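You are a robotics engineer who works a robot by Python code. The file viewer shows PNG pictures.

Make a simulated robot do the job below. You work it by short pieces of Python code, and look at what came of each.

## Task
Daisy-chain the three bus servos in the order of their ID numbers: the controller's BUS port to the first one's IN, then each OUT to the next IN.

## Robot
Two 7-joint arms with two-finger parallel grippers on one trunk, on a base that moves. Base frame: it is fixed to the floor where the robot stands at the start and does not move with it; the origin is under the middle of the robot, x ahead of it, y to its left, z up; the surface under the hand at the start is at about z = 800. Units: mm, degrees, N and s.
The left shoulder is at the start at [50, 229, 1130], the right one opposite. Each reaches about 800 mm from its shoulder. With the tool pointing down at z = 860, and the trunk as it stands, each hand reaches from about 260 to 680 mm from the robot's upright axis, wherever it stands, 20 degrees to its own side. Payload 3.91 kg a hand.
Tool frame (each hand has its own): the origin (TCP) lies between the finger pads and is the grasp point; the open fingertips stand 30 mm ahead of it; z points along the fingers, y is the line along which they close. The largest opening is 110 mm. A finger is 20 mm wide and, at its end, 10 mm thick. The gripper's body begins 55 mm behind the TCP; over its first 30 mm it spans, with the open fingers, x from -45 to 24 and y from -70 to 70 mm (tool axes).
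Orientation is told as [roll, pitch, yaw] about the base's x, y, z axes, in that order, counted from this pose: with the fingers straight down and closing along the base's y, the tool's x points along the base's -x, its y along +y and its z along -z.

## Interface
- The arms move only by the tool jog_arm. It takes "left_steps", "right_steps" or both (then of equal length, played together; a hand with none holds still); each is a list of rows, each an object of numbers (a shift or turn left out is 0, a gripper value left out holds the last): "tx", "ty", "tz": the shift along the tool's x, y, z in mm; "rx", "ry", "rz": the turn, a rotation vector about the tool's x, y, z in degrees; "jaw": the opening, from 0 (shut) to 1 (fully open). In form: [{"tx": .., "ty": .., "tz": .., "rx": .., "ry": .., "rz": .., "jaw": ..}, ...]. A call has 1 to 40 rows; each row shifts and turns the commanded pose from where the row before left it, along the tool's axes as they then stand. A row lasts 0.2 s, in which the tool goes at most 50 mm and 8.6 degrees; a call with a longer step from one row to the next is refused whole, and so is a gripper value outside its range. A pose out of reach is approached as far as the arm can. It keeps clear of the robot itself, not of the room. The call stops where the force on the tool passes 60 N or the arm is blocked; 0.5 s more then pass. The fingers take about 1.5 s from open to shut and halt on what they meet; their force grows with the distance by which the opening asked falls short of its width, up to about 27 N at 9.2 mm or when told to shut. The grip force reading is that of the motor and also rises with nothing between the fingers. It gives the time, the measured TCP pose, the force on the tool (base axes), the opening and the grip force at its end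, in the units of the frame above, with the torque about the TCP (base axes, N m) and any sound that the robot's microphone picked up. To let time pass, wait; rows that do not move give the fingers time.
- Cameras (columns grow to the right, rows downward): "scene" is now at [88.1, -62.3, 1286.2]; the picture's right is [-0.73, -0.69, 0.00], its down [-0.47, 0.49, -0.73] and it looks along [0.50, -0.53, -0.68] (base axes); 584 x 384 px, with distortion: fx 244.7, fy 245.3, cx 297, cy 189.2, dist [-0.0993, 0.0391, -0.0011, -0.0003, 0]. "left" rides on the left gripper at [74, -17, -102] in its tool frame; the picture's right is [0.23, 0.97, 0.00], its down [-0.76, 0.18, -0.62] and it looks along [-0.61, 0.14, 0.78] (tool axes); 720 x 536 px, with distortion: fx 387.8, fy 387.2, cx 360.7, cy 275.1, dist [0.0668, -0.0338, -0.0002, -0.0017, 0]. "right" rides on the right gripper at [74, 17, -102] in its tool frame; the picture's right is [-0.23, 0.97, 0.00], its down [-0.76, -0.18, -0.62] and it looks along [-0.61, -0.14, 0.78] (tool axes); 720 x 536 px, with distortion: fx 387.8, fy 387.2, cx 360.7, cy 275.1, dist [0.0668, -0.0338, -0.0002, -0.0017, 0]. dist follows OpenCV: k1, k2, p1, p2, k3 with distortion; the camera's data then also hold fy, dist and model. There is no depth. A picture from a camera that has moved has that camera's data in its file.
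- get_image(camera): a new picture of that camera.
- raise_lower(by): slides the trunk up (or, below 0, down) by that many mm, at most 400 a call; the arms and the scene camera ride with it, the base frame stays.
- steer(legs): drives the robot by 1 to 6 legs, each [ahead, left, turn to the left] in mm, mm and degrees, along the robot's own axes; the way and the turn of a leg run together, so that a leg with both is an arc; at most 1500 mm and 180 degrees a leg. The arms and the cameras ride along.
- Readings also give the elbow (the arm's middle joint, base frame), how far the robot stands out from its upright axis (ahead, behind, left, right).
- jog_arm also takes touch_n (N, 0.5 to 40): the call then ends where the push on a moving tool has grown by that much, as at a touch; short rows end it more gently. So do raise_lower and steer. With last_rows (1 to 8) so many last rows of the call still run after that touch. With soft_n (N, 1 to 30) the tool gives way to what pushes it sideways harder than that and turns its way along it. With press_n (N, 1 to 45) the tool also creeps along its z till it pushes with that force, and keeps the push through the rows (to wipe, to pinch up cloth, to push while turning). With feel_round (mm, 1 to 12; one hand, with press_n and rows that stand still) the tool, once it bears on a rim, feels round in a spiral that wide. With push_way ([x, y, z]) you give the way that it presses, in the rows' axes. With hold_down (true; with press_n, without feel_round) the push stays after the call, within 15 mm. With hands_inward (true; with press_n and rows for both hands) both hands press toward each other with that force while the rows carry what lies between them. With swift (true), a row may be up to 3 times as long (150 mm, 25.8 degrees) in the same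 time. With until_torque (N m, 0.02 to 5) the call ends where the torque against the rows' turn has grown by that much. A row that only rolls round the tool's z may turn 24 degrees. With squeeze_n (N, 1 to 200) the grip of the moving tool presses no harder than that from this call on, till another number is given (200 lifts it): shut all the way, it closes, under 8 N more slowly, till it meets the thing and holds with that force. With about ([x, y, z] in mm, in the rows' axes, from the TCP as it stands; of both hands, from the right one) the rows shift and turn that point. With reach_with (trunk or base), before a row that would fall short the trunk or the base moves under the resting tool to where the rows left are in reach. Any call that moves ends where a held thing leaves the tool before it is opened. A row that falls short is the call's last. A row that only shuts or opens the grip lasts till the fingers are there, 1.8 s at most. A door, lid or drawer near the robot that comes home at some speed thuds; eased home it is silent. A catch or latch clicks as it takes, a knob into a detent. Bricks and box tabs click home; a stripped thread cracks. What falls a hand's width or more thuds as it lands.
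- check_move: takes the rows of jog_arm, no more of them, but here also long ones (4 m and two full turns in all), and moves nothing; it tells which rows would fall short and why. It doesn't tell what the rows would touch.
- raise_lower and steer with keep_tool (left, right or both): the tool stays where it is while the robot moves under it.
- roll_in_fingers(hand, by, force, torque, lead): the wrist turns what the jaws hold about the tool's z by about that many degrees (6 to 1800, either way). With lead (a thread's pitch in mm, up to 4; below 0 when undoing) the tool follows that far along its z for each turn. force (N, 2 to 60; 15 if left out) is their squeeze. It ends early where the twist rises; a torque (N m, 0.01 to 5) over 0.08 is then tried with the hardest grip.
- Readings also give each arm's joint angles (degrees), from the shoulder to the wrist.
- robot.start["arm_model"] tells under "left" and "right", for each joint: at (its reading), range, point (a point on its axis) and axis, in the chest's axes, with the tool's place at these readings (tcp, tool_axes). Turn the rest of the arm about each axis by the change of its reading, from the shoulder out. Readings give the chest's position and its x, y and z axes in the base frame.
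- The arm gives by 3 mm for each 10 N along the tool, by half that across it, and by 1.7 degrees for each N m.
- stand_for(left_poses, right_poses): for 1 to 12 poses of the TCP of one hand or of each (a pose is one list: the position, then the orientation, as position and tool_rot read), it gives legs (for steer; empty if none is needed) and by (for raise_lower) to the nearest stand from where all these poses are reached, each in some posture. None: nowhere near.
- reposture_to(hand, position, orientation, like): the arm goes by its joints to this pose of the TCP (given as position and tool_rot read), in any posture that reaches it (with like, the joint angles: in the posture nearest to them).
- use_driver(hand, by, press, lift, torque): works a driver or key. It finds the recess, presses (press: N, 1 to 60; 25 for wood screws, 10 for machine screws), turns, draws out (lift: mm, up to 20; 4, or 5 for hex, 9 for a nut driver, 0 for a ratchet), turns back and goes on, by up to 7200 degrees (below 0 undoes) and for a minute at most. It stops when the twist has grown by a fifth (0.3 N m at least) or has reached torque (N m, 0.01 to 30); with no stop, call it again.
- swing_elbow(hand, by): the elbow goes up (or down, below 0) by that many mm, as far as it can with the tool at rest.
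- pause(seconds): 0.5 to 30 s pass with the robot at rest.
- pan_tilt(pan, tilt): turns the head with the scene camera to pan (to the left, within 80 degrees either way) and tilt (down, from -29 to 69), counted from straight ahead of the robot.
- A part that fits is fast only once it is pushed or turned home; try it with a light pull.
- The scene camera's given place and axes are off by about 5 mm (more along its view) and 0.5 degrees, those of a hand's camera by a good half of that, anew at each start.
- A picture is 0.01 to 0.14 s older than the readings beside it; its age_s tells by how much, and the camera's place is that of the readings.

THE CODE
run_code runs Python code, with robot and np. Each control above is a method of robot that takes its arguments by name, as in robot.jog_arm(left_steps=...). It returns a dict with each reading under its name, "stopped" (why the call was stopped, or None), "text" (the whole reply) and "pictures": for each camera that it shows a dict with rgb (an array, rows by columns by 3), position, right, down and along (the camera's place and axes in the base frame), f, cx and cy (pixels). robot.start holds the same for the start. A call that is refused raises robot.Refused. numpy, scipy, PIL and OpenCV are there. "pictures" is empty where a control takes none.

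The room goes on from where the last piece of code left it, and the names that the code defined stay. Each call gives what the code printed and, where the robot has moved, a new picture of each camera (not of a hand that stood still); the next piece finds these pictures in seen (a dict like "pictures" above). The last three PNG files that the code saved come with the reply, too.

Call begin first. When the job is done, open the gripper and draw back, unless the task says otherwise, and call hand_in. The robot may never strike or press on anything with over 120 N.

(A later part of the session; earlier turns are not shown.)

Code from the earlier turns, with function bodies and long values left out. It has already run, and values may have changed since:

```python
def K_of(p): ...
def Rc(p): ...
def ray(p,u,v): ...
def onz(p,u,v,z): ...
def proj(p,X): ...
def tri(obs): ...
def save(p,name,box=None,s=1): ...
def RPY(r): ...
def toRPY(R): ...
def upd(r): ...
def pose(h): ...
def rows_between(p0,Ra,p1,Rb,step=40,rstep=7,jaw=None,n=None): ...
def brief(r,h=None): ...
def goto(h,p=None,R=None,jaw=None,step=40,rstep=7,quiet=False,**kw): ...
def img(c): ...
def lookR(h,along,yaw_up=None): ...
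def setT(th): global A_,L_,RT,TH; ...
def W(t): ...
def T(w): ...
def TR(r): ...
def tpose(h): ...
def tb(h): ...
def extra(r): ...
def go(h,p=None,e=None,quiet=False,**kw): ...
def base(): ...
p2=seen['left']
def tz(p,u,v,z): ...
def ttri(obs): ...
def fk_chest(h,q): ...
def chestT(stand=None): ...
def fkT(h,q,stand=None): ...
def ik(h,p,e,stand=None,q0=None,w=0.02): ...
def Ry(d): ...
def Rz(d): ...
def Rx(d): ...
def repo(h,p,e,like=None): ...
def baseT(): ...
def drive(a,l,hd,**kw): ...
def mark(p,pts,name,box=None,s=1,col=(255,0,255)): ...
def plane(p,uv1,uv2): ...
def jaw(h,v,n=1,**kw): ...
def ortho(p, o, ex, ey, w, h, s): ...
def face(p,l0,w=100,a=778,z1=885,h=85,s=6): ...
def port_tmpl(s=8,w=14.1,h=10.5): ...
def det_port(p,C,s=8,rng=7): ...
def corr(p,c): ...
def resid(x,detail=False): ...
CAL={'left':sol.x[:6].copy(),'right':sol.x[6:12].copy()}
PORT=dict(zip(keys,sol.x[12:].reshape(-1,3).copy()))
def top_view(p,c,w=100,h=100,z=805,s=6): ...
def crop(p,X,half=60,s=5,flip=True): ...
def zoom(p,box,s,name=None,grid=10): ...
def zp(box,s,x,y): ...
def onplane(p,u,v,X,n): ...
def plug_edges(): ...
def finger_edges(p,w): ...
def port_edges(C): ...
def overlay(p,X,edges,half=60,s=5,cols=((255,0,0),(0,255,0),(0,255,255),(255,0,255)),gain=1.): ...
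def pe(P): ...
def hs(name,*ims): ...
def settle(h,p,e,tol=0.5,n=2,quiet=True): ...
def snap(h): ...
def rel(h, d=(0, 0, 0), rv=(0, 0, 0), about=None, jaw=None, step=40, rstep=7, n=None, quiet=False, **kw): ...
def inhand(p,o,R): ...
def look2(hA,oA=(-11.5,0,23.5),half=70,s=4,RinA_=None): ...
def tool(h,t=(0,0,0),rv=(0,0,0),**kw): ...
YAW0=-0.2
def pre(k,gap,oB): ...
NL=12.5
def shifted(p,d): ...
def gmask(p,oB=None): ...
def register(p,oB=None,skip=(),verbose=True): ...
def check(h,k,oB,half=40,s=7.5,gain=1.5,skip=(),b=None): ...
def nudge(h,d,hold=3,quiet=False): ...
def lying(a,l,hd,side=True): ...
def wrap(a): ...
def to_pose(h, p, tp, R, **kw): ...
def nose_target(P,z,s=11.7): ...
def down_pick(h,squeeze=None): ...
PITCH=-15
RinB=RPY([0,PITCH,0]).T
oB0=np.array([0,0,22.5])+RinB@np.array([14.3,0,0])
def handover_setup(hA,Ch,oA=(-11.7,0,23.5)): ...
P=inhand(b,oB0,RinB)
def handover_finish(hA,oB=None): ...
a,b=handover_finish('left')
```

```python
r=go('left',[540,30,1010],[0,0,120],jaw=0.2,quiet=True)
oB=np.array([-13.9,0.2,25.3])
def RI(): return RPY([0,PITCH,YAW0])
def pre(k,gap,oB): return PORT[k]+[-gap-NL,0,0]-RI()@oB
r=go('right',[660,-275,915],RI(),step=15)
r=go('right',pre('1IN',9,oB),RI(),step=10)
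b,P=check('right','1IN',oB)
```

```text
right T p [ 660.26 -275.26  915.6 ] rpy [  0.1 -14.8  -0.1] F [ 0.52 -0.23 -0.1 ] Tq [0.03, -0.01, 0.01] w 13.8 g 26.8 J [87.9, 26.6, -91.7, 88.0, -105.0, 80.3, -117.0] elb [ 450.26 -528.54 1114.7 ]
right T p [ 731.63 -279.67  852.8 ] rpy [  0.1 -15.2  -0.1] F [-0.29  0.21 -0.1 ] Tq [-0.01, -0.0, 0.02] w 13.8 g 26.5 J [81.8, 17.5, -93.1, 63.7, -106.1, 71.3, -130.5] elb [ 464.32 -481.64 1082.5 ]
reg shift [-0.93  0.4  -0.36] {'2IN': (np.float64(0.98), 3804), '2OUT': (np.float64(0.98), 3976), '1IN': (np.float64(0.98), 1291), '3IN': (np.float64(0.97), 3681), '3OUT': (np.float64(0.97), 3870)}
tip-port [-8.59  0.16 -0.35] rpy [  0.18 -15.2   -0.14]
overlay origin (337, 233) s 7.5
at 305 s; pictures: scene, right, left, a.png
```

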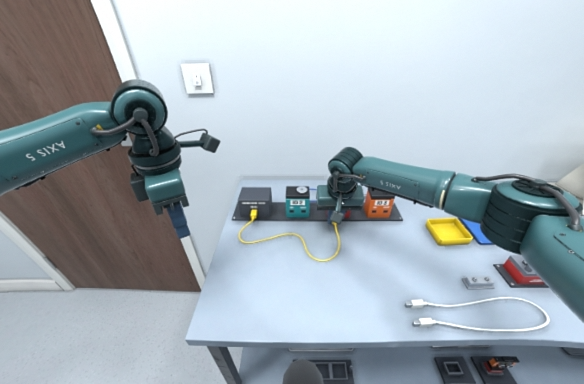

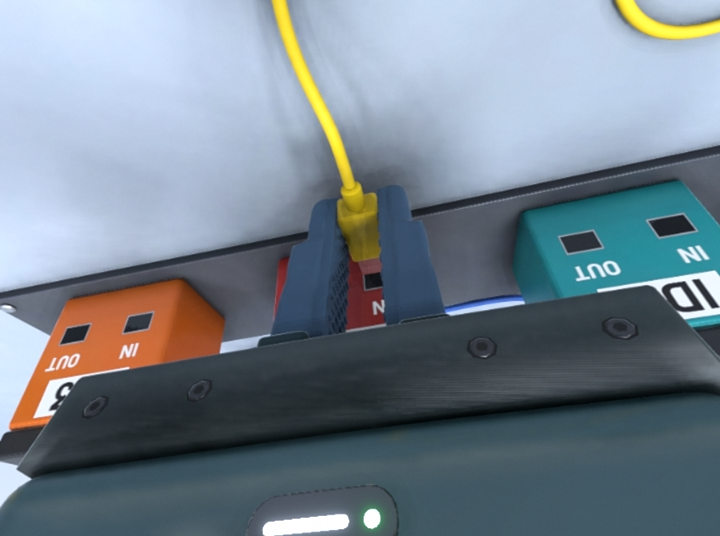

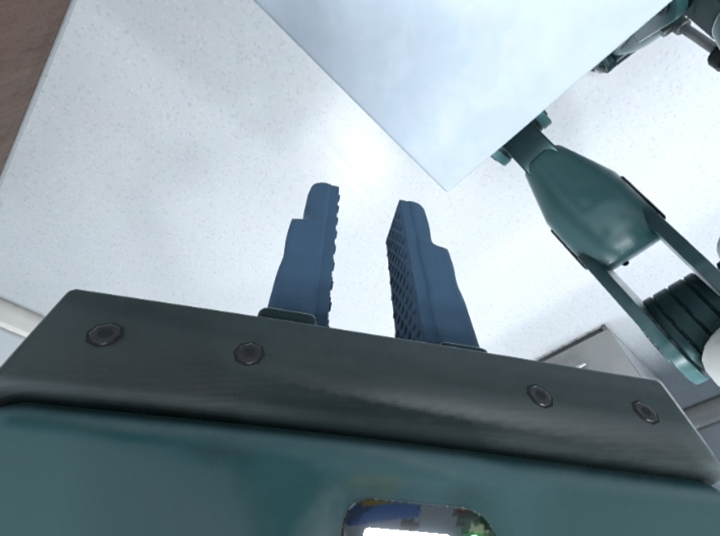

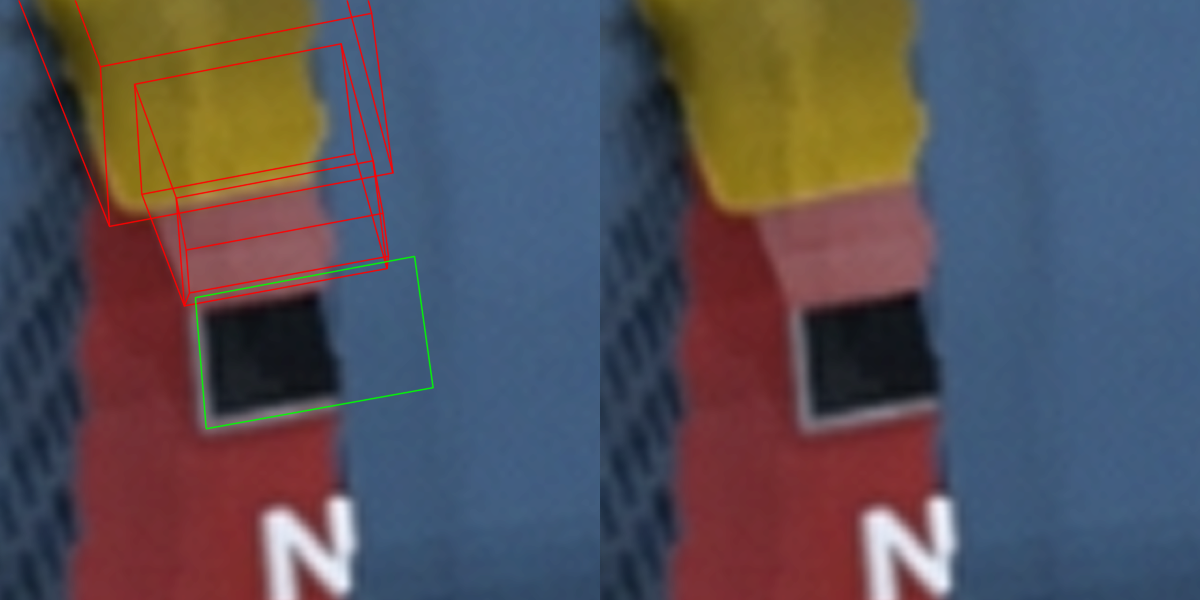

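```python
def insert(h,k,oB,err):
    rel(h,[-err[0]-1.0,-err[1],-err[2]],step=2,touch_n=5,quiet=True)
    cmd=-1.0; snapd=False; dl=dz=0
    for i in range(30):
        R=RT.T@pose(h)[1]; t=R.T@np.array([1.0,dl,dz])
        r=upd(robot.jog_arm(**{h+'_steps':[dict(tx=float(t[0]),ty=float(t[1]),tz=float(t[2]))]+[dict(tx=0.)]*2})); cmd+=1
        F=T(r[h+'_wrist_force']); p,_=tpose(h); tip=p+R@oB+R@RinB[:,0]*NL-PORT[k]
        heard=[l for l in r['text'].split('\n') if 'heard' in l or 'reach' in l]
        print(f'cmd {cmd:.0f} tip',tip,'F',F,heard)
        if any('snap' in x or 'click' in x for x in heard): snapd=True
        if any('reach' in x for x in heard) or r['stopped']: break
        dl=float(np.clip(F[1]*.1,-.3,.3)) if abs(F[1])>1.5 else 0; dz=float(np.clip(F[2]*.12,-.4,.4)) if abs(F[2])>1.8 else 0
        if F[0]<-8 and tip[0]<3.5: print('rim'); break
        if F[0]<-18: break
    return snapd,F
tip=P[0]+P[1][:,0]*NL
sn,F=insert('right','1IN',oB,tip-PORT['1IN'])
```

```text
cmd 0 tip [0.22 1.27 0.31] F [ 0.7 -0.7  0.5] []
cmd 1 tip [0.39 0.96 0.71] F [-1.22 -1.01  0.2 ] []
cmd 2 tip [0.96 0.86 0.71] F [-1.36 -0.09  0.2 ] []
cmd 3 tip [2.   0.4  0.61] F [-3.18 -0.37  0.3 ] []
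cmd 4 tip [2.98 0.91 0.15] F [-3.98 -0.25 -0.1 ] []
cmd 5 tip [ 3.89  0.51 -0.95] F [-3.45 -1.33 -0.2 ] []
cmd 6 tip [ 4.85  0.24 -0.45] F [-2.95 -1.25  0.4 ] []
cmd 7 tip [ 5.43 -0.02 -0.45] F [-5.29 -1.29  0.6 ] []
cmd 8 tip [5.71 0.69 0.19] F [-5.63 -2.92 -0.8 ] []
cmd 9 tip [ 6.84  0.16 -1.21] F [-7.19 -1.38  0.6 ] []
cmd 10 tip [7.75 0.31 0.84] F [-9.24 -0.78  1.1 ] []
cmd 11 tip [8.12 0.36 0.78] F [-10.33  -1.84   0.4 ] []
cmd 12 tip [8.22 0.34 0.78] F [-11.41  -1.83   0.2 ] []
cmd 13 tip [11.3   0.68 -0.42] F [-7.68 -0.93  0.7 ] ['heard: snap']
cmd 14 tip [11.74  1.49  0.08] F [-8.12 -1.74  0.  ] []
cmd 15 tip [11.84  1.53  0.08] F [-10.95  -2.73   0.5 ] []
cmd 16 tip [11.76  1.53 -0.03] F [-10.67  -1.22   0.1 ] []
cmd 17 tip [11.8   1.43  0.07] F [-13.31  -1.06   0.3 ] []
cmd 18 tip [11.95  1.61  0.11] F [-18.14  -2.71   1.9 ] []
at 319 s; pictures: scene, right
```

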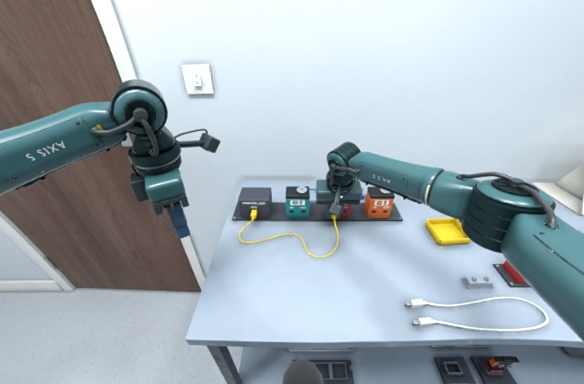

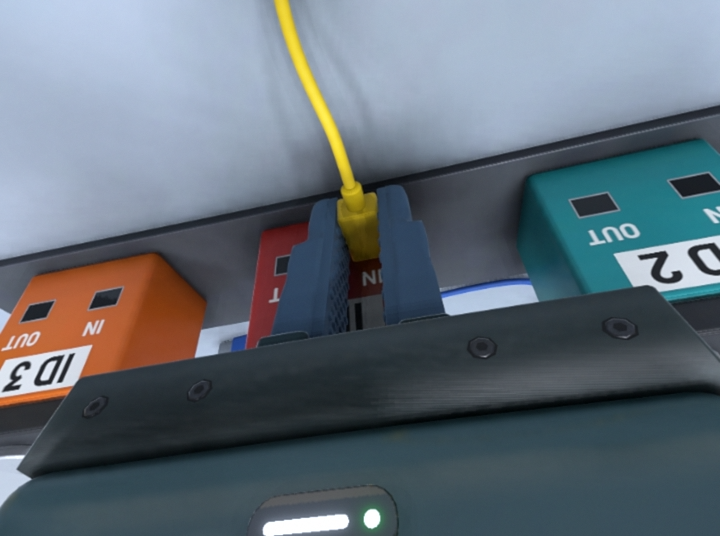

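```python
def release(h):
    p0=tpose(h)[0]
    for i in range(12):
        F=nudge(h,[-0.9 if i<4 else -0.6,0,0],hold=3,quiet=True)
        if F[0]>1.0: break
    print('pull',F,'moved',tpose(h)[0]-p0)
    r=upd(robot.jog_arm(**{h+'_steps':[dict(jaw=0.215)]})); tb(h); extra(r)
    tool(h,[0,0,-50],step=10,touch_n=4)
release('right')
r=go('right',[700,-290,900],[0,-10,0],jaw=0.7)
b=register(snap('right'),skip=('1IN','BUS'))
P=(PORT['1IN'],np.eye(3))
hs('a.png',overlay(b,P[0],[pe(P)],50,6),overlay(b,P[0],[],50,6))
```

```text
pull [3.17 2.62 0.  ] moved [-0.5  -0.09 -0.5 ]
right T p [ 750.49 -280.75  851.7 ] rpy [  0.2 -15.3  -0.2] F [0.32 0.01 0.3 ] Tq [-0.01, -0.0, 0.03] w 23.9 g 0.0 J [81.7, 14.2, -92.4, 55.6, -104.8, 70.4, -135.4] elb [ 468.33 -466.48 1078.3 ]
right T p [ 737.84 -281.88  901.6 ] rpy [  0.2 -15.4  -0.2] F [ 0.57 -0.1  -0.2 ] Tq [0.03, 0.0, 0.02] w 23.9 g 0.0 J [86.2, 17.7, -91.2, 63.6, -103.4, 75.6, -132.1] elb [ 466.55 -482.71 1103.6 ]
right T p [ 700.51 -289.85  897.4 ] rpy [ 0.2 -9.7 -0.1] F [ 0.4  -0.49 -0.4 ] Tq [-0.02, -0.02, 0.0] w 77.3 g 0.0 J [86.1, 21.9, -90.9, 71.4, -100.1, 80.2, -129.4] elb [ 458.35 -505.06 1103.9 ]
reg shift [ 0.45  0.61 -0.21] {'2IN': (np.float64(0.96), 3976), '1OUT': (np.float64(0.99), 3976), '3OUT': (np.float64(0.95), 1732)}
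overlay origin (350, 207) s 6
overlay origin (350, 207) s 6
at 333 s; pictures: scene, right, a.png
```

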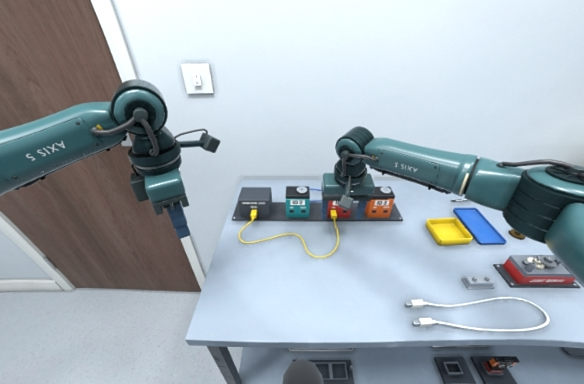

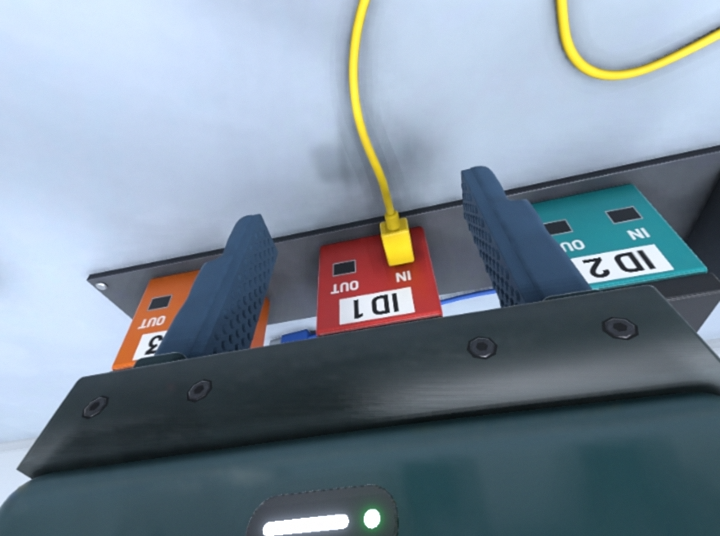

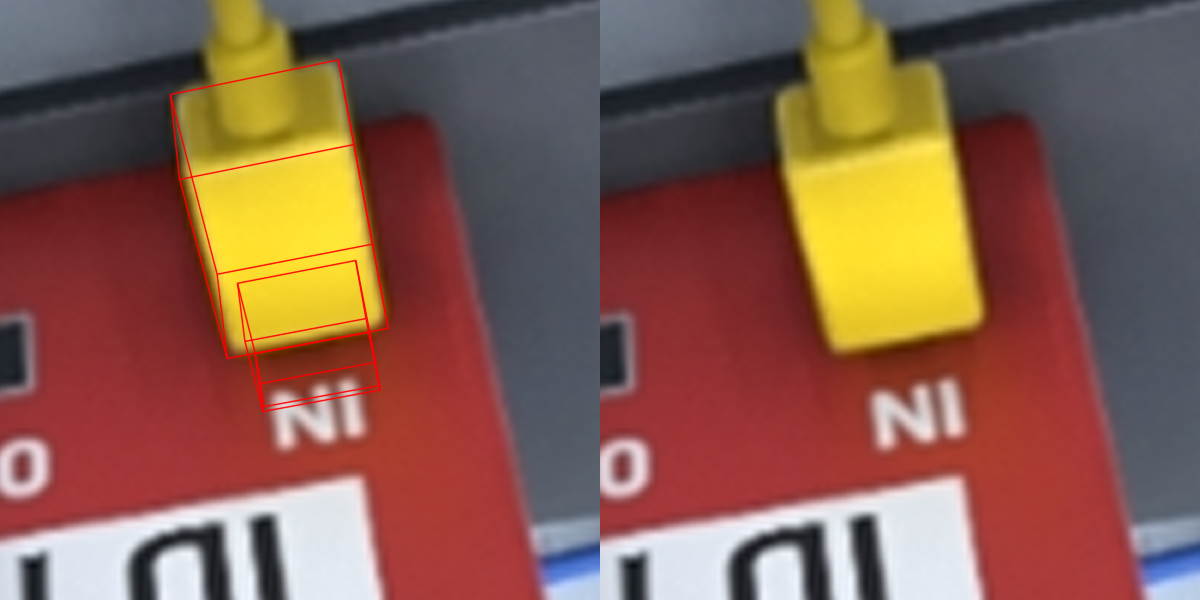

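```python
pts=[(248,171),(265,177),(300,178),(340,178),(365,184),(376,197),(372,212),(355,219),(320,212),(285,204),(248,199)]
X=np.array([tz(corr(p2,CAL['left']),u,v,802) for u,v in pts]); print(X.round(0).tolist(), np.linalg.norm(np.diff(X,axis=0),axis=1).sum())
q=[80,90,-90,50,-90,80,-60]
for st,P_ in [((115,-440,-65,1124),[917,-403,900]),((115,-440,-65,1124),[917,-403,831]),((115,-440,-65,1275),[880,-360,1150]),((115,-440,-65,1275),[860,-360,1300]),((115,-440,-65,1275),[850,-360,1360]),((115,-440,-65,1275),[680,-360,1360])]:
    q,e=ik('left',P_,[0,0,90],st,q); print(P_,q,round(e,1),fkT('left',q,st)[2][3])
```

```text
[[880.0, -361.0, 802.0], [883.0, -338.0, 802.0], [873.0, -292.0, 802.0], [861.0, -239.0, 802.0], [862.0, -204.0, 802.0], [877.0, -185.0, 802.0], [901.0, -185.0, 802.0], [917.0, -206.0, 802.0], [917.0, -258.0, 802.0], [916.0, -308.0, 802.0], [920.0, -358.0, 802.0]] 386.79183142834034
[917, -403, 900] [ 81.19  86.68 -88.61  47.48 -85.35  84.21 -64.45] 0.0 [ 638.97 -292.2  1118.63]
[917, -403, 831] [ 70.3   82.78 -92.99  42.72 -74.69  73.09 -67.29] 0.0 [ 643.36 -309.39 1103.19]
[880, -360, 1150] [ 79.09  98.8  -68.53  63.01 -93.39 100.27 -60.78] 0.0 [ 612.44 -233.25 1287.63]
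[860, -360, 1300] [ 17.04 113.87 -13.19  54.81 -73.8  107.04 -64.07] 0.0 [ 595.1  -252.55 1396.65]
[850, -360, 1360] [  7.24 120.3   -5.84  46.15 -68.85 111.99 -68.23] 0.0 [ 587.26 -275.16 1430.95]
[680, -360, 1360] [ 44.76 138.46 -30.39  96.68 -53.18 107.76 -43.3 ] 0.0 [ 474.95 -165.7  1447.1 ]
at 333 s; pictures: none, as the robot has not moved
```

```python
r=go('right',[430,-470,1060],[0,0,-20],jaw=0.3,quiet=True)
r=go('left',[480,150,1060],[0,0,150],jaw=0.45)
drive(112,-440,-65,order='move_first')
r=go('left',[800,-430,1020],[0,0,90])
r=go('left',[912,-400,935],[0,0,90],step=20)
g1=snap('left')
hs('a.png',top_view(g1,[900,-385],100,100,815,6),top_view(g1,[870,-330],300,300,802,2))
```

```text
left T p [ 479.68  149.4  1057.5 ] rpy [  0.3   0.  150.4] F [-0.39  0.17  0.4 ] Tq [0.02, 0.03, 0.0] w 49.7 g 0.1 J [91.6, 72.8, -67.7, 117.1, -77.9, 110.8, 17.1] elb [ 274.11  340.19 1138.7 ]
base T [ 112.35 -438.67] hd -65.6 chest z 1126.4 stands [462.0, 295.0, 586.0, 585.0]
left T p [ 800.04 -428.62 1021.7 ] rpy [ 0.3 -0.1 90.1] F [ 0.57 -0.64  1.2 ] Tq [0.03, -0.03, 0.02] w 49.7 g 0.1 J [82.8, 102.8, -69.2, 87.1, -89.1, 104.0, -39.7] elb [ 598.85 -220.82 1141.3 ]
left T p [ 912.95 -400.39  935.3 ] rpy [-0.3  0.2 90.1] F [-0.11 -0.26 -0.5 ] Tq [-0.01, 0.01, 0.0] w 49.7 g 0.1 J [75.4, 88.8, -75.0, 49.3, -90.5, 89.9, -63.9] elb [ 634.89 -285.91 1124.9 ]
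at 347 s; pictures: scene, right, left, a.png
```

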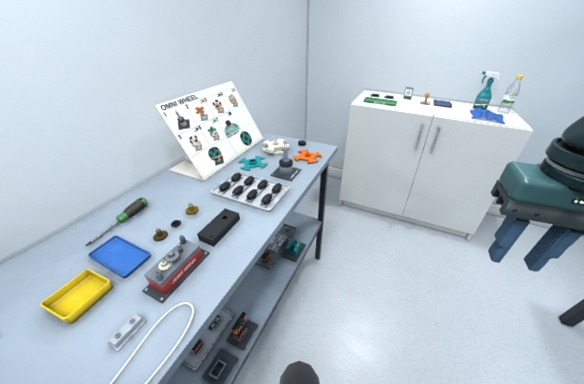

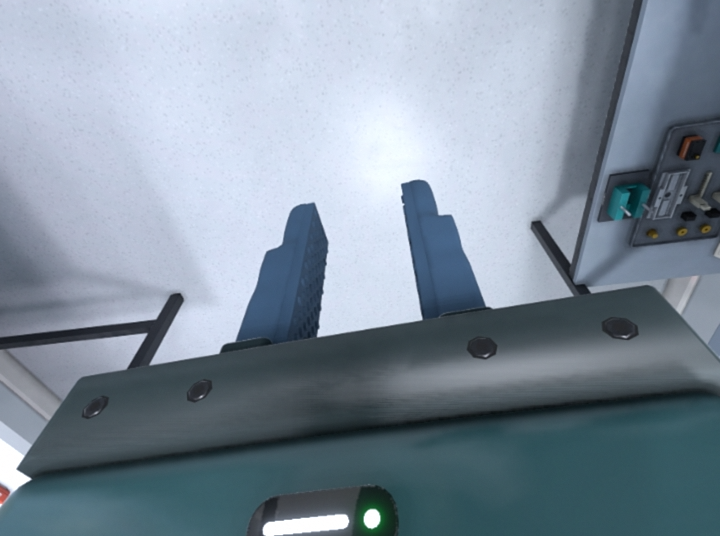

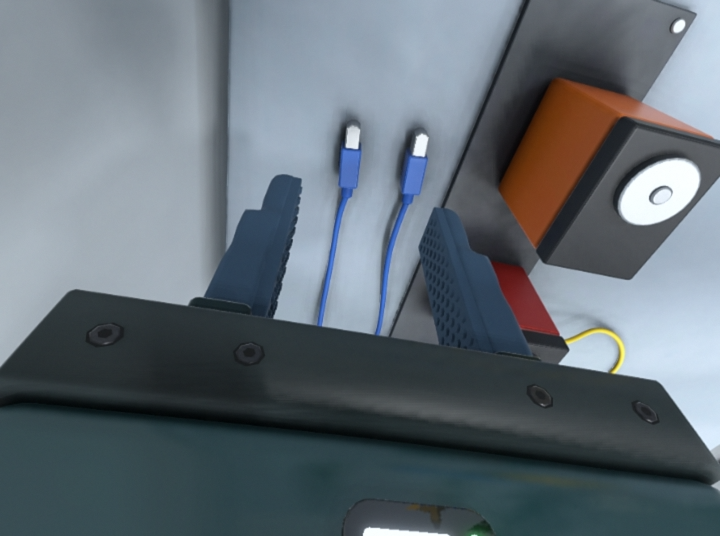

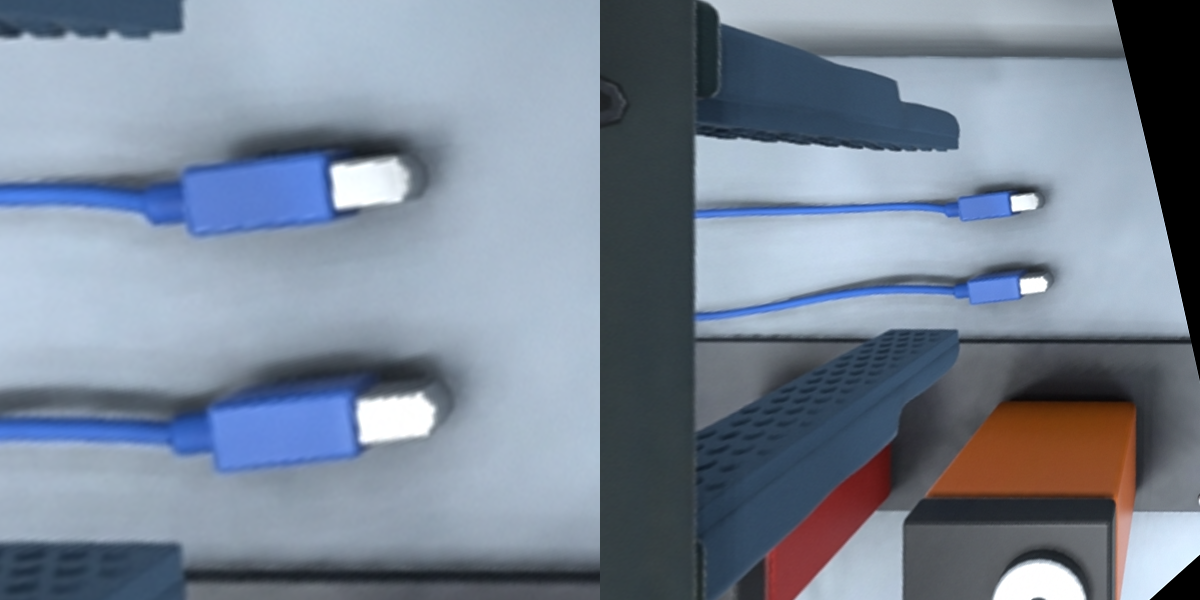

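```python
B1=lying(919.0,-389.8,-84)
t,R=nose_target(B1,875,12.2)
r=to_pose('left',g1,t,R,jaw=0.2,step=10,touch_n=5)
g1=snap('left')
r=to_pose('left',g1,np.r_[t[:2],845],R,step=6,touch_n=5)
g2=down_pick('left')
hs('a.png',overlay(g2,B1[0],[pe(B1),finger_edges(g2,22)],70,5))
print(g2['tR'].T@(B1[0]-g2['tp']))
```

```text
left T p [ 919.46 -404.2   875.3 ] rpy [-0.1 -0.1 95.9] F [-0.11  0.28 -0.1 ] Tq [-0.02, -0.02, 0.0] w 21.9 g 0.0 J [70.0, 84.6, -82.5, 43.1, -82.3, 80.2, -60.8] elb [ 639.21 -305.15 1114.5 ]
left T p [ 920.63 -403.64  844.6 ] rpy [-0.1 -0.1 95.9] F [-0.49 -0.4   0.5 ] Tq [-0.02, 0.02, -0.01] w 21.9 g 0.0 J [65.2, 82.4, -84.0, 40.2, -77.8, 75.6, -62.5] elb [ 641.47 -316.28 1104.2 ]
left T p [ 920.54 -402.28  830.7 ] rpy [-0.1 -0.1 95.9] F [-0.21 -0.83  0.5 ] Tq [-0.04, 0.01, -0.01] w 21.9 g 0.2 J [62.9, 80.9, -84.3, 37.9, -75.7, 73.8, -63.8] elb [ 640.99 -321.71 1098.5 ]
STOP: stopped in row 13 (left hand): the force on the tool changed by as much as was asked; the commanded pose now l
overlay origin (290, 179) s 5
[-11.9    0.87  23.61]
at 355 s; pictures: scene, left, a.png
```

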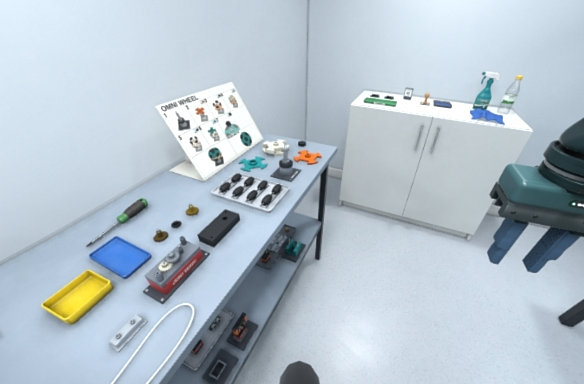

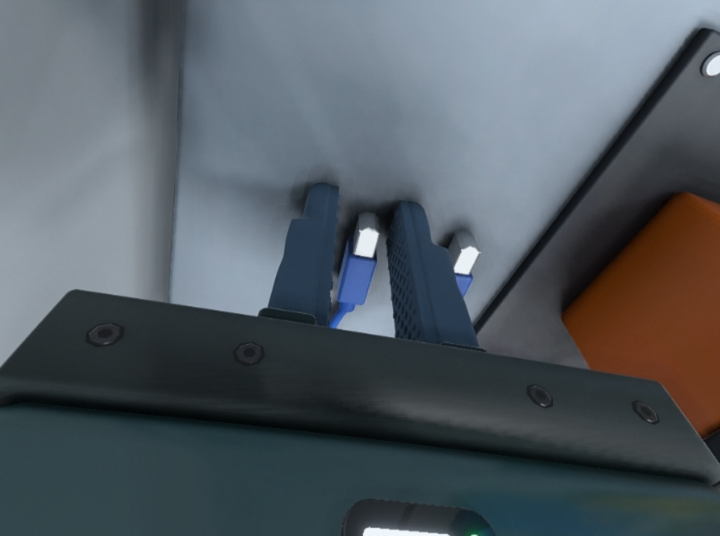

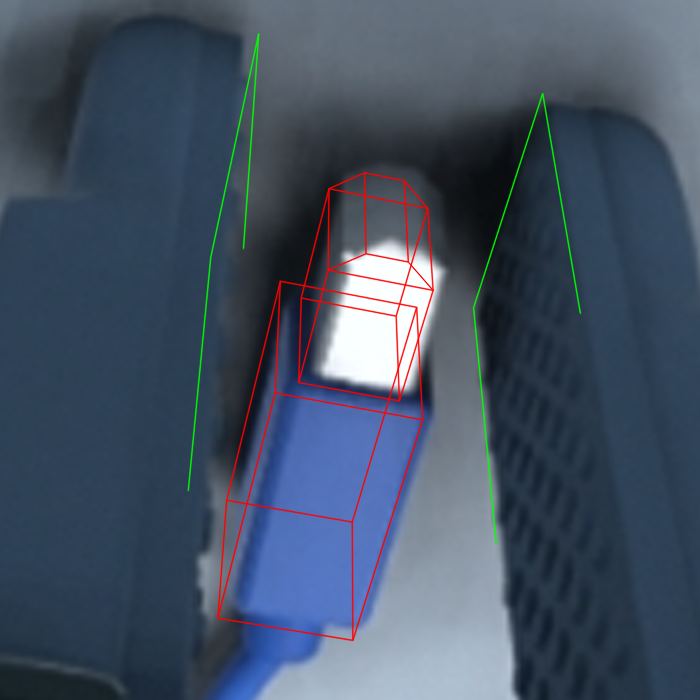

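```python
r=tool('left',[0.6,1.9,0],quiet=True)
r=jaw('left',0.0)
r=rel('left',[-10,30,90],step=12,touch_n=5)
r=upd(robot.raise_lower(by=145)); extra(r); base()
r=upd(robot.pan_tilt(pan=65,tilt=30))
r=go('left',[880,-345,1200],[0,0,90],step=10,touch_n=5)
```

```text
left T p [ 918.39 -403.11  830.7 ] rpy [-0.1  0.  96.4] F [ 0.37 -0.39  0.1 ] Tq [-0.01, 0.01, 0.0] w 7.0 g 27.3 J [62.9, 81.6, -84.3, 39.4, -75.9, 73.7, -62.4] elb [ 643.99 -318.09 1098.1 ]
left T p [ 909.17 -372.26  922.  ] rpy [-0.1  0.  96.4] F [ 0.11  0.26 -0.1 ] Tq [-0.06, 0.01, -0.01] w 7.0 g 27.2 J [70.7, 92.0, -76.1, 50.3, -86.2, 86.2, -59.7] elb [ 625.47 -269.82 1129.3 ]
base T [ 112.35 -438.67] hd -65.6 chest z 1271.2 stands [371.0, 295.0, 814.0, 585.0]
left T p [ 879.23 -343.83 1199.5 ] rpy [ 0.   0.  90.1] F [ 0.19  0.61 -0.5 ] Tq [-0.03, 0.01, 0.02] w 7.0 g 26.9 J [69.9, 97.7, -48.4, 57.6, -99.7, 109.7, -65.2] elb [ 615.02 -243.84 1295.4 ]
at 370 s; pictures: scene, right, left
```

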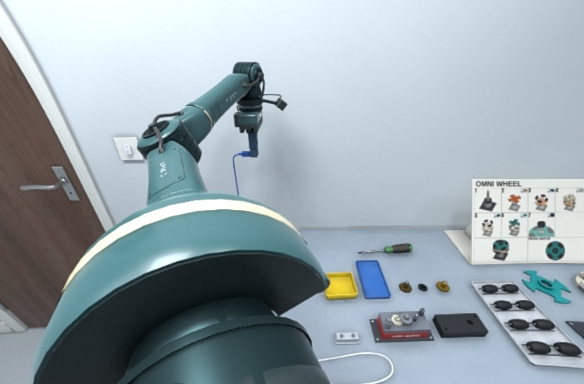

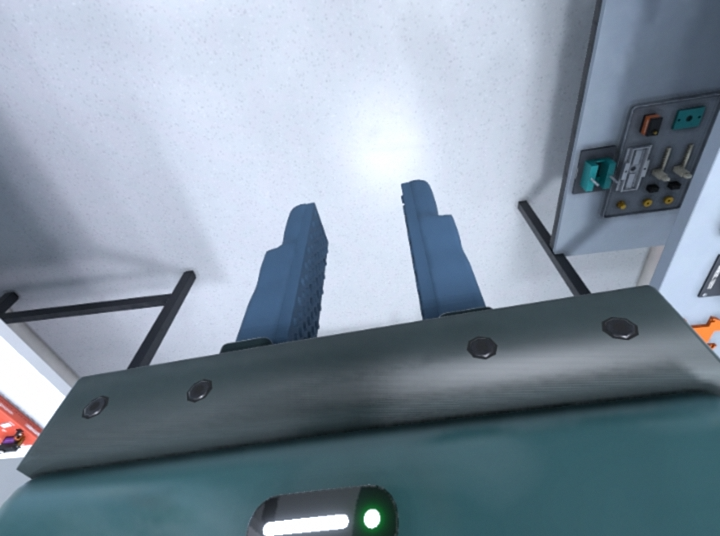

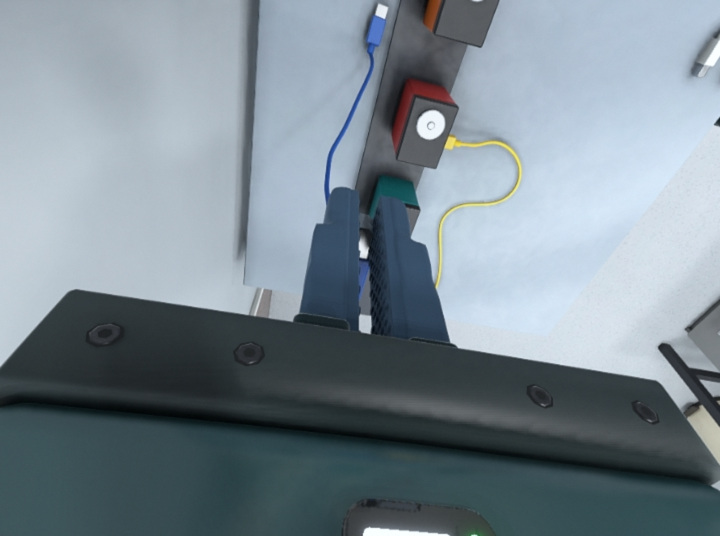

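```python
r=upd(robot.swing_elbow(hand='left',by=70)); tb('left'); extra(r)
r=go('left',[865,-400,1300],[0,0,90],step=8,touch_n=5)
r=go('left',[850,-410,1350],[0,0,90],step=8,touch_n=5)
r=upd(robot.pause(seconds=1.5))
```

```text
left T p [ 879.41 -344.3  1199.  ] rpy [ 0.2 -0.1 89.6] F [ 0.   0.  -0.2] Tq [-0.02, -0.05, 0.02] w 7.0 g 26.6 J [27.0, 109.3, -33.8, 57.2, -72.7, 95.0, -66.8] elb [ 598.65 -238.37 1357.9 ]
left T p [ 865.6 -399.9 1301.7] rpy [ 0.   0.  90.1] F [ 0.11 -0.28 -0.1 ] Tq [-0.01, -0.03, -0.04] w 7.0 g 27.1 J [2.2, 117.0, -6.2, 49.9, -66.6, 104.5, -63.5] elb [ 597.56 -289.71 1413.  ]
left T p [ 848.98 -408.78 1348.1 ] rpy [ 0.1  0.  90.1] F [ 0.39 -0.17  0.2 ] Tq [-0.04, 0.0, -0.03] w 7.0 g 27.6 J [-0.9, 122.0, -2.7, 46.5, -63.4, 109.1, -63.8] elb [ 589.28 -301.04 1432.2 ]
at 383 s; pictures: scene, left
```

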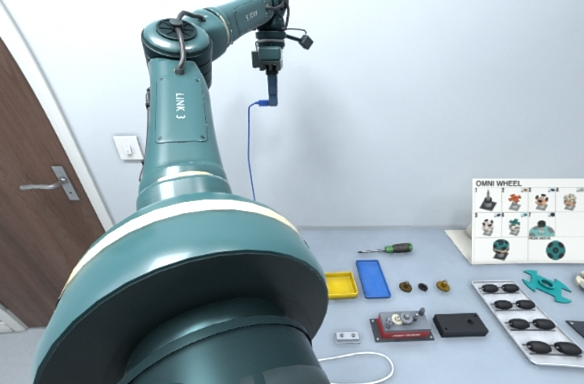

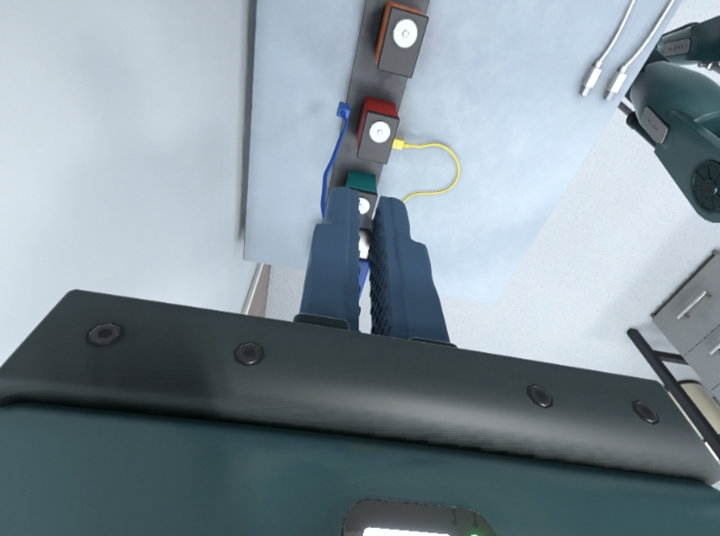

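```python
r=go('left',[820,-420,1360],[0,0,90],step=6,touch_n=4)
r=go('left',[700,-420,1360],[0,0,90],step=6,touch_n=4)
r=go('left',[545,-400,1320],[0,0,90],step=8,touch_n=4)
r=upd(robot.pause(seconds=2))
```

```text
left T p [ 820.98 -420.12 1360.  ] rpy [ 0.   0.  90.1] F [-0.45  0.04  0.2 ] Tq [-0.01, 0.03, 0.02] w 7.0 g 26.1 J [6.0, 126.4, -10.7, 56.5, -57.2, 106.8, -58.4] elb [ 570.09 -286.58 1454.9 ]
left T p [ 699.19 -420.59 1359.9 ] rpy [ 0.   0.  90.1] F [ 0.3   0.33 -0.4 ] Tq [-0.02, 0.02, -0.02] w 7.0 g 27.0 J [31.1, 135.8, -22.5, 90.9, -50.4, 104.0, -40.1] elb [ 504.31 -207.78 1467.5 ]
left T p [ 545.95 -398.47 1319.7 ] rpy [ 0.   0.  90.1] F [0.29 0.65 0.5 ] Tq [-0.03, -0.01, -0.01] w 7.0 g 27.3 J [59.1, 139.0, -23.5, 125.4, -43.1, 107.9, -16.2] elb [ 456.68 -133.23 1402.4 ]
at 399 s; pictures: scene, left
```

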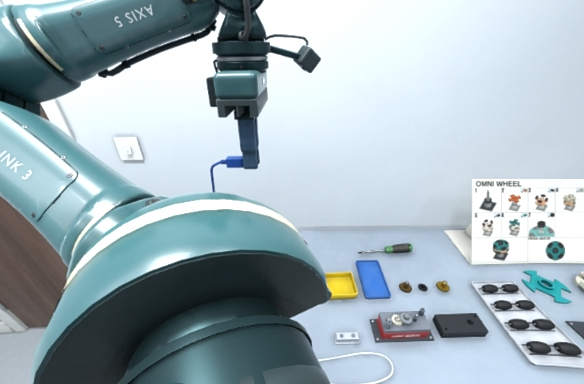

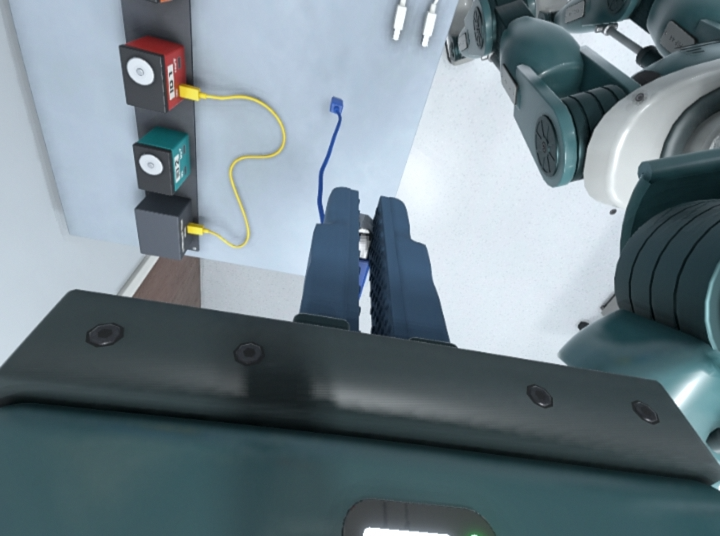

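```python
r=go('left',[530,-400,1272],[0,0,90],step=6,quiet=True)
r=upd(robot.pause(seconds=1))
r=go('left',[580,-400,1245],[0,0,90],step=6,quiet=True)
r=go('left',[670,-400,1170],[0,0,90],step=8,quiet=True)
r=go('left',[690,-400,1080],[0,0,90],step=8)
```

```text
left T p [ 688.79 -399.2  1081.9 ] rpy [ 0.4 -0.1 89.6] F [ 0.32  0.55 -0.3 ] Tq [-0.01, 0.06, 0.01] w 7.0 g 27.4 J [62.1, 123.1, -76.0, 117.4, -80.8, 74.8, -29.9] elb [ 531.52 -157.73 1349.3 ]
at 412 s; pictures: scene, left
```

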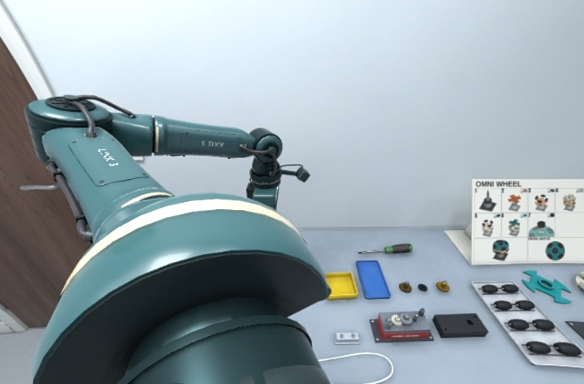

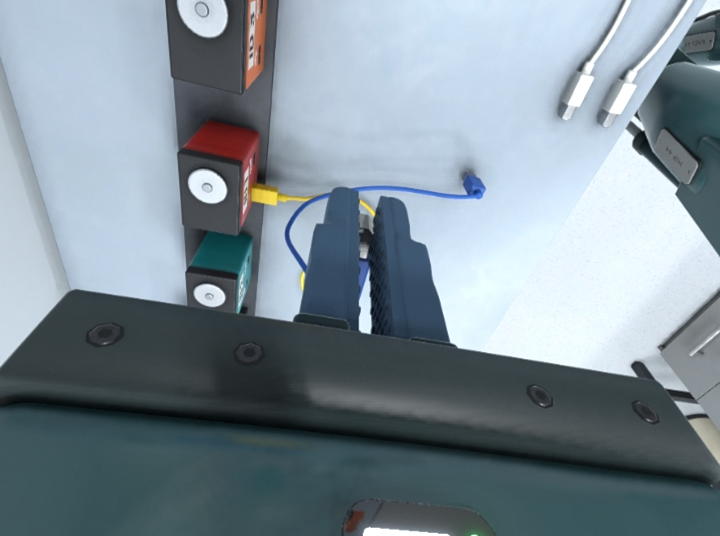

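```python
r=go('left',[660,-380,1060],[0,0,130],step=8)
r=upd(robot.raise_lower(by=-140,keep_tool='left')); extra(r); base(); tb('left')
d=Rz(65.6)@np.array([0,120,0])
r=upd(robot.steer(legs=[[float(d[0]),float(d[1]),0],[0,0,65.6]],keep_tool='left')); extra(r); base(); tb('left'); tb('right')
r=upd(robot.pan_tilt(pan=0,tilt=38))
```

```text
left T p [ 662.27 -381.03 1058.9 ] rpy [  0.    0.2 130.1] F [ 0.19  0.61 -0.1 ] Tq [-0.01, 0.01, 0.03] w 7.0 g 27.3 J [59.9, 128.3, -81.2, 124.1, -83.0, 67.0, 11.5] elb [ 512.04 -146.7  1364.4 ]
base T [ 112.35 -438.67] hd -65.6 chest z 1132.8 stands [362.0, 295.0, 585.0, 585.0]
left T p [ 661.77 -381.12 1059.9 ] rpy [  0.    0.3 130.2] F [-0.32 -0.01  0.7 ] Tq [0.01, 0.01, -0.02] w 7.0 g 27.2 J [60.9, 133.6, -56.0, 119.7, -67.2, 90.0, 7.8] elb [ 484.79 -135.24 1241.9 ]
  | cut short: leg 2
base T [ 108.27 -321.69] hd -59.7 chest z 1132.1 stands [424.0, 295.0, 598.0, 585.0]
left T p [ 661.71 -382.64 1058.1 ] rpy [  0.    0.4 130.1] F [-0.31  0.52 -0.5 ] Tq [0.0, 0.0, 0.02] w 7.0 g 27.3 J [39.1, 92.9, -18.0, 113.0, -79.5, 108.2, 33.3] elb [ 610.81  -99.05 1153.2 ]
right T p [  19.46 -737.11 1067.9 ] rpy [ -0.2  -0.4 -80. ] F [-0.39  0.17 -0.2 ] Tq [0.02, -0.0, 0.0] w 32.5 g 0.0 J [105.8, 73.8, -79.3, 129.2, -70.0, 107.0, -101.2] elb [-263.95 -711.53 1163.2 ]
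at 422 s; pictures: scene, right, left
```

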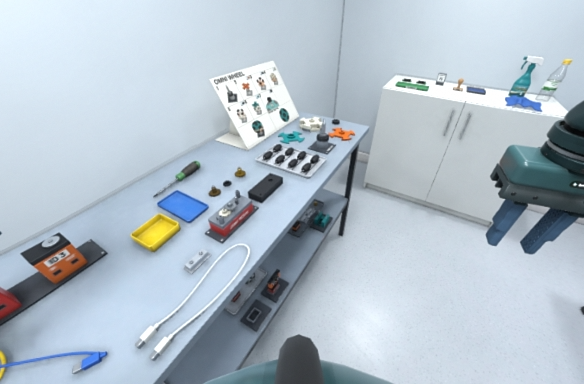

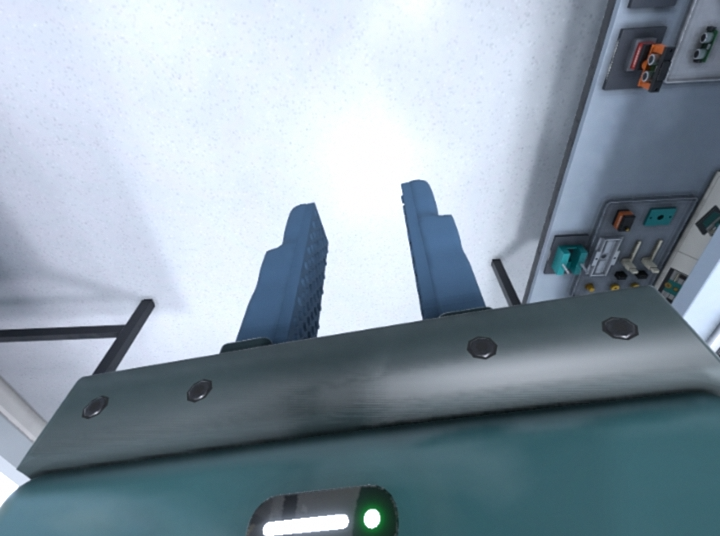

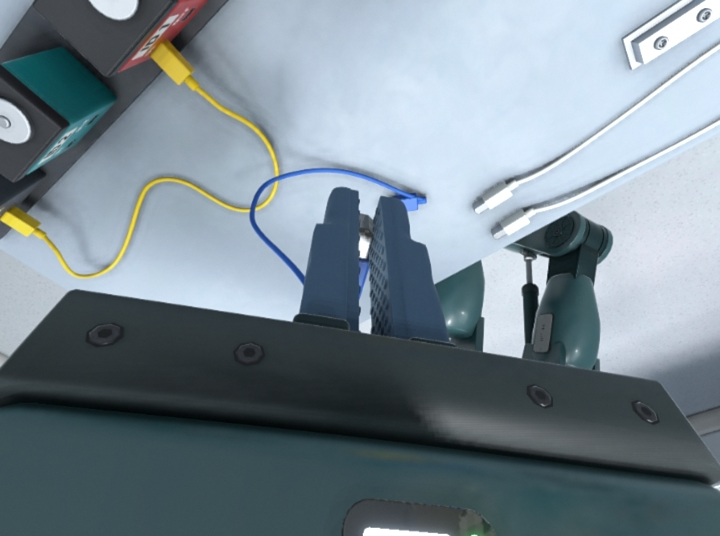

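```python
r=go('left',[650,-350,985],[0,0,150],step=8)
r=upd(robot.swing_elbow(hand='left',by=50)); tb('left'); extra(r)
r=upd(robot.steer(legs=[[0,0,59.7]],keep_tool='left')); extra(r); base(); tb('left'); tb('right')
```

```text
left T p [ 650.09 -349.18  987.9 ] rpy [  0.1  -0.2 150. ] F [-0.02 -0.22  0.7 ] Tq [0.02, 0.01, 0.01] w 7.0 g 27.5 J [38.4, 109.6, -39.9, 121.3, -76.7, 82.3, 48.0] elb [ 569.7   -61.96 1212.9 ]
left T p [ 650.05 -349.09  987.7 ] rpy [  0.1  -0.2 150. ] F [-0.27  0.43 -0.5 ] Tq [-0.04, 0.02, -0.02] w 7.0 g 26.5 J [24.7, 117.0, -32.8, 121.3, -71.2, 73.3, 45.3] elb [ 559.56  -74.56 1258.  ]
  | cut short: leg 1
base T [ 113.68 -321.  ] hd -54.9 chest z 1132.0 stands [419.0, 295.0, 596.0, 585.0]
left T p [ 650.42 -349.48  987.5 ] rpy [  0.   -0.3 150. ] F [ 0.05 -0.41 -0.3 ] Tq [-0.02, -0.02, -0.03] w 7.0 g 26.6 J [10.3, 105.9, -11.6, 118.2, -76.4, 82.1, 49.1] elb [ 575.33  -62.37 1214.  ]
right T p [  57.52 -745.47 1066.6 ] rpy [ -0.2  -0.3 -74.9] F [ 0.43 -1.12  0.9 ] Tq [0.03, 0.02, -0.02] w 32.5 g 0.0 J [105.8, 73.8, -79.3, 129.2, -70.0, 107.0, -101.2] elb [-225.09 -744.45 1161.6 ]
at 427 s; pictures: scene, right, left
```

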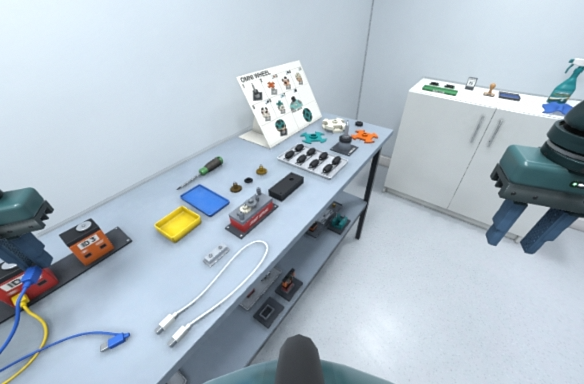

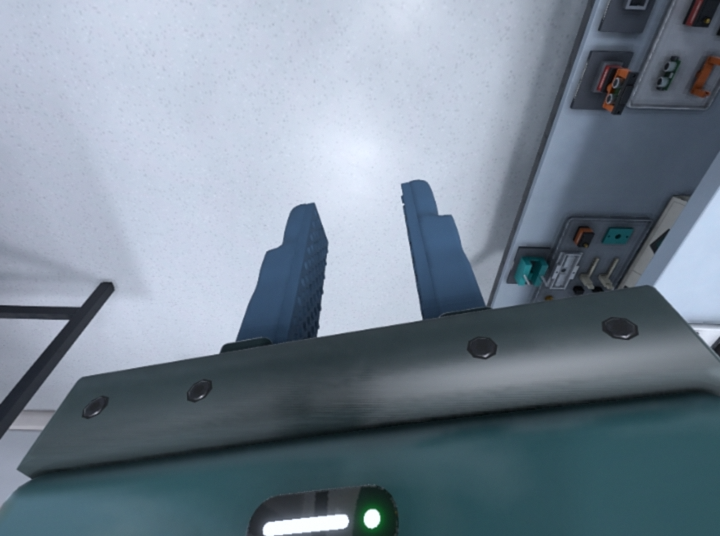

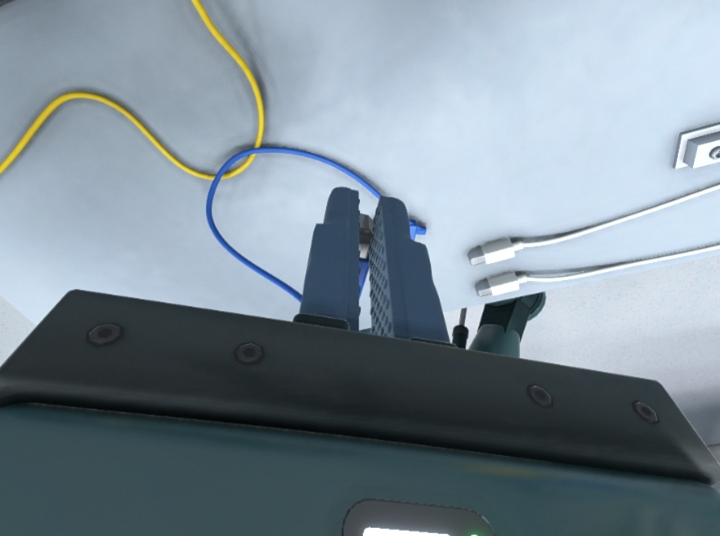

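```python
r=upd(robot.swing_elbow(hand='left',by=-70)); tb('left'); extra(r)
for i in range(6):
    r=go('left',[645,-385,975],[0,0,155+4*i],step=10,quiet=True)
    hd=baseT()[2]
    r=upd(robot.steer(legs=[[0,0,float(-hd/(6-i))]])); extra(r); tb('left')
base(); tb('right')
```

```text
left T p [ 650.48 -349.35  987.7 ] rpy [  0.   -0.3 150. ] F [-0.67  0.06 -0.4 ] Tq [-0.01, -0.01, -0.01] w 7.0 g 27.5 J [33.0, 94.1, -25.7, 118.1, -83.4, 95.0, 51.2] elb [ 588.39  -57.33 1146.6 ]
left T p [ 647.74 -300.03  975.5 ] rpy [  0.2   0.2 163.9] F [-0.14  0.91 -0.1 ] Tq [0.06, -0.01, 0.01] w 7.0 g 26.9 J [39.8, 81.7, -29.1, 116.9, -90.9, 102.4, 61.2] elb [ 566.1   -17.91 1100.2 ]
left T p [ 648.64 -300.43  972.5 ] rpy [ -0.1   0.1 168.4] F [-0.52 -0.31  0.1 ] Tq [-0.02, 0.03, -0.01] w 7.0 g 27.0 J [60.5, 64.1, -47.0, 109.4, -97.0, 109.1, 64.5] elb [ 564.35  -30.59 1071.3 ]
left T p [ 648.41 -300.1   975.5 ] rpy [ -0.2  -0.2 172.4] F [-0.55 -0.53 -0.2 ] Tq [-0.01, 0.01, 0.0] w 7.0 g 27.0 J [76.7, 52.1, -66.0, 100.8, -95.6, 104.9, 66.1] elb [ 549.88  -29.2  1090.6 ]
left T p [ 648.56 -299.39  975.1 ] rpy [  0.3  -0.1 176.1] F [-0.28 -0.11 -0.2 ] Tq [0.02, -0.0, -0.02] w 7.0 g 27.4 J [82.9, 38.3, -72.7, 90.9, -95.2, 102.8, 65.8] elb [ 525.72  -31.88 1101.6 ]
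left T p [ 647.85 -299.77  975.8 ] rpy [   0.1   -0.1 -179.8] F [ 0.78 -0.34 -0.6 ] Tq [-0.01, -0.04, 0.02] w 7.0 g 27.0 J [84.7, 23.9, -74.6, 80.2, -97.1, 102.0, 64.5] elb [ 501.93  -45.78 1104.1 ]
left T p [ 647.71 -297.47  975.2 ] rpy [   0.1   -0.1 -175.5] F [ 0.51 -0.77 -0.3 ] Tq [0.04, 0.05, -0.01] w 7.0 g 27.4 J [86.6, 9.2, -76.4, 67.2, -98.2, 100.7, 61.3] elb [ 470.79  -59.51 1111.5 ]
base T [ 110.7  -317.43] hd 0.1 chest z 1126.2 stands [636.0, 295.0, 328.0, 585.0]
right T p [ 426.48 -608.57 1067.1 ] rpy [ -0.3  -0.3 -20. ] F [-0.6  -0.12  0.8 ] Tq [-0.02, -0.02, -0.01] w 32.5 g 0.1 J [106.1, 73.4, -78.6, 128.6, -69.2, 107.8, -101.0] elb [ 264.35 -842.85 1160.1 ]
at 448 s; pictures: scene, right, left
```

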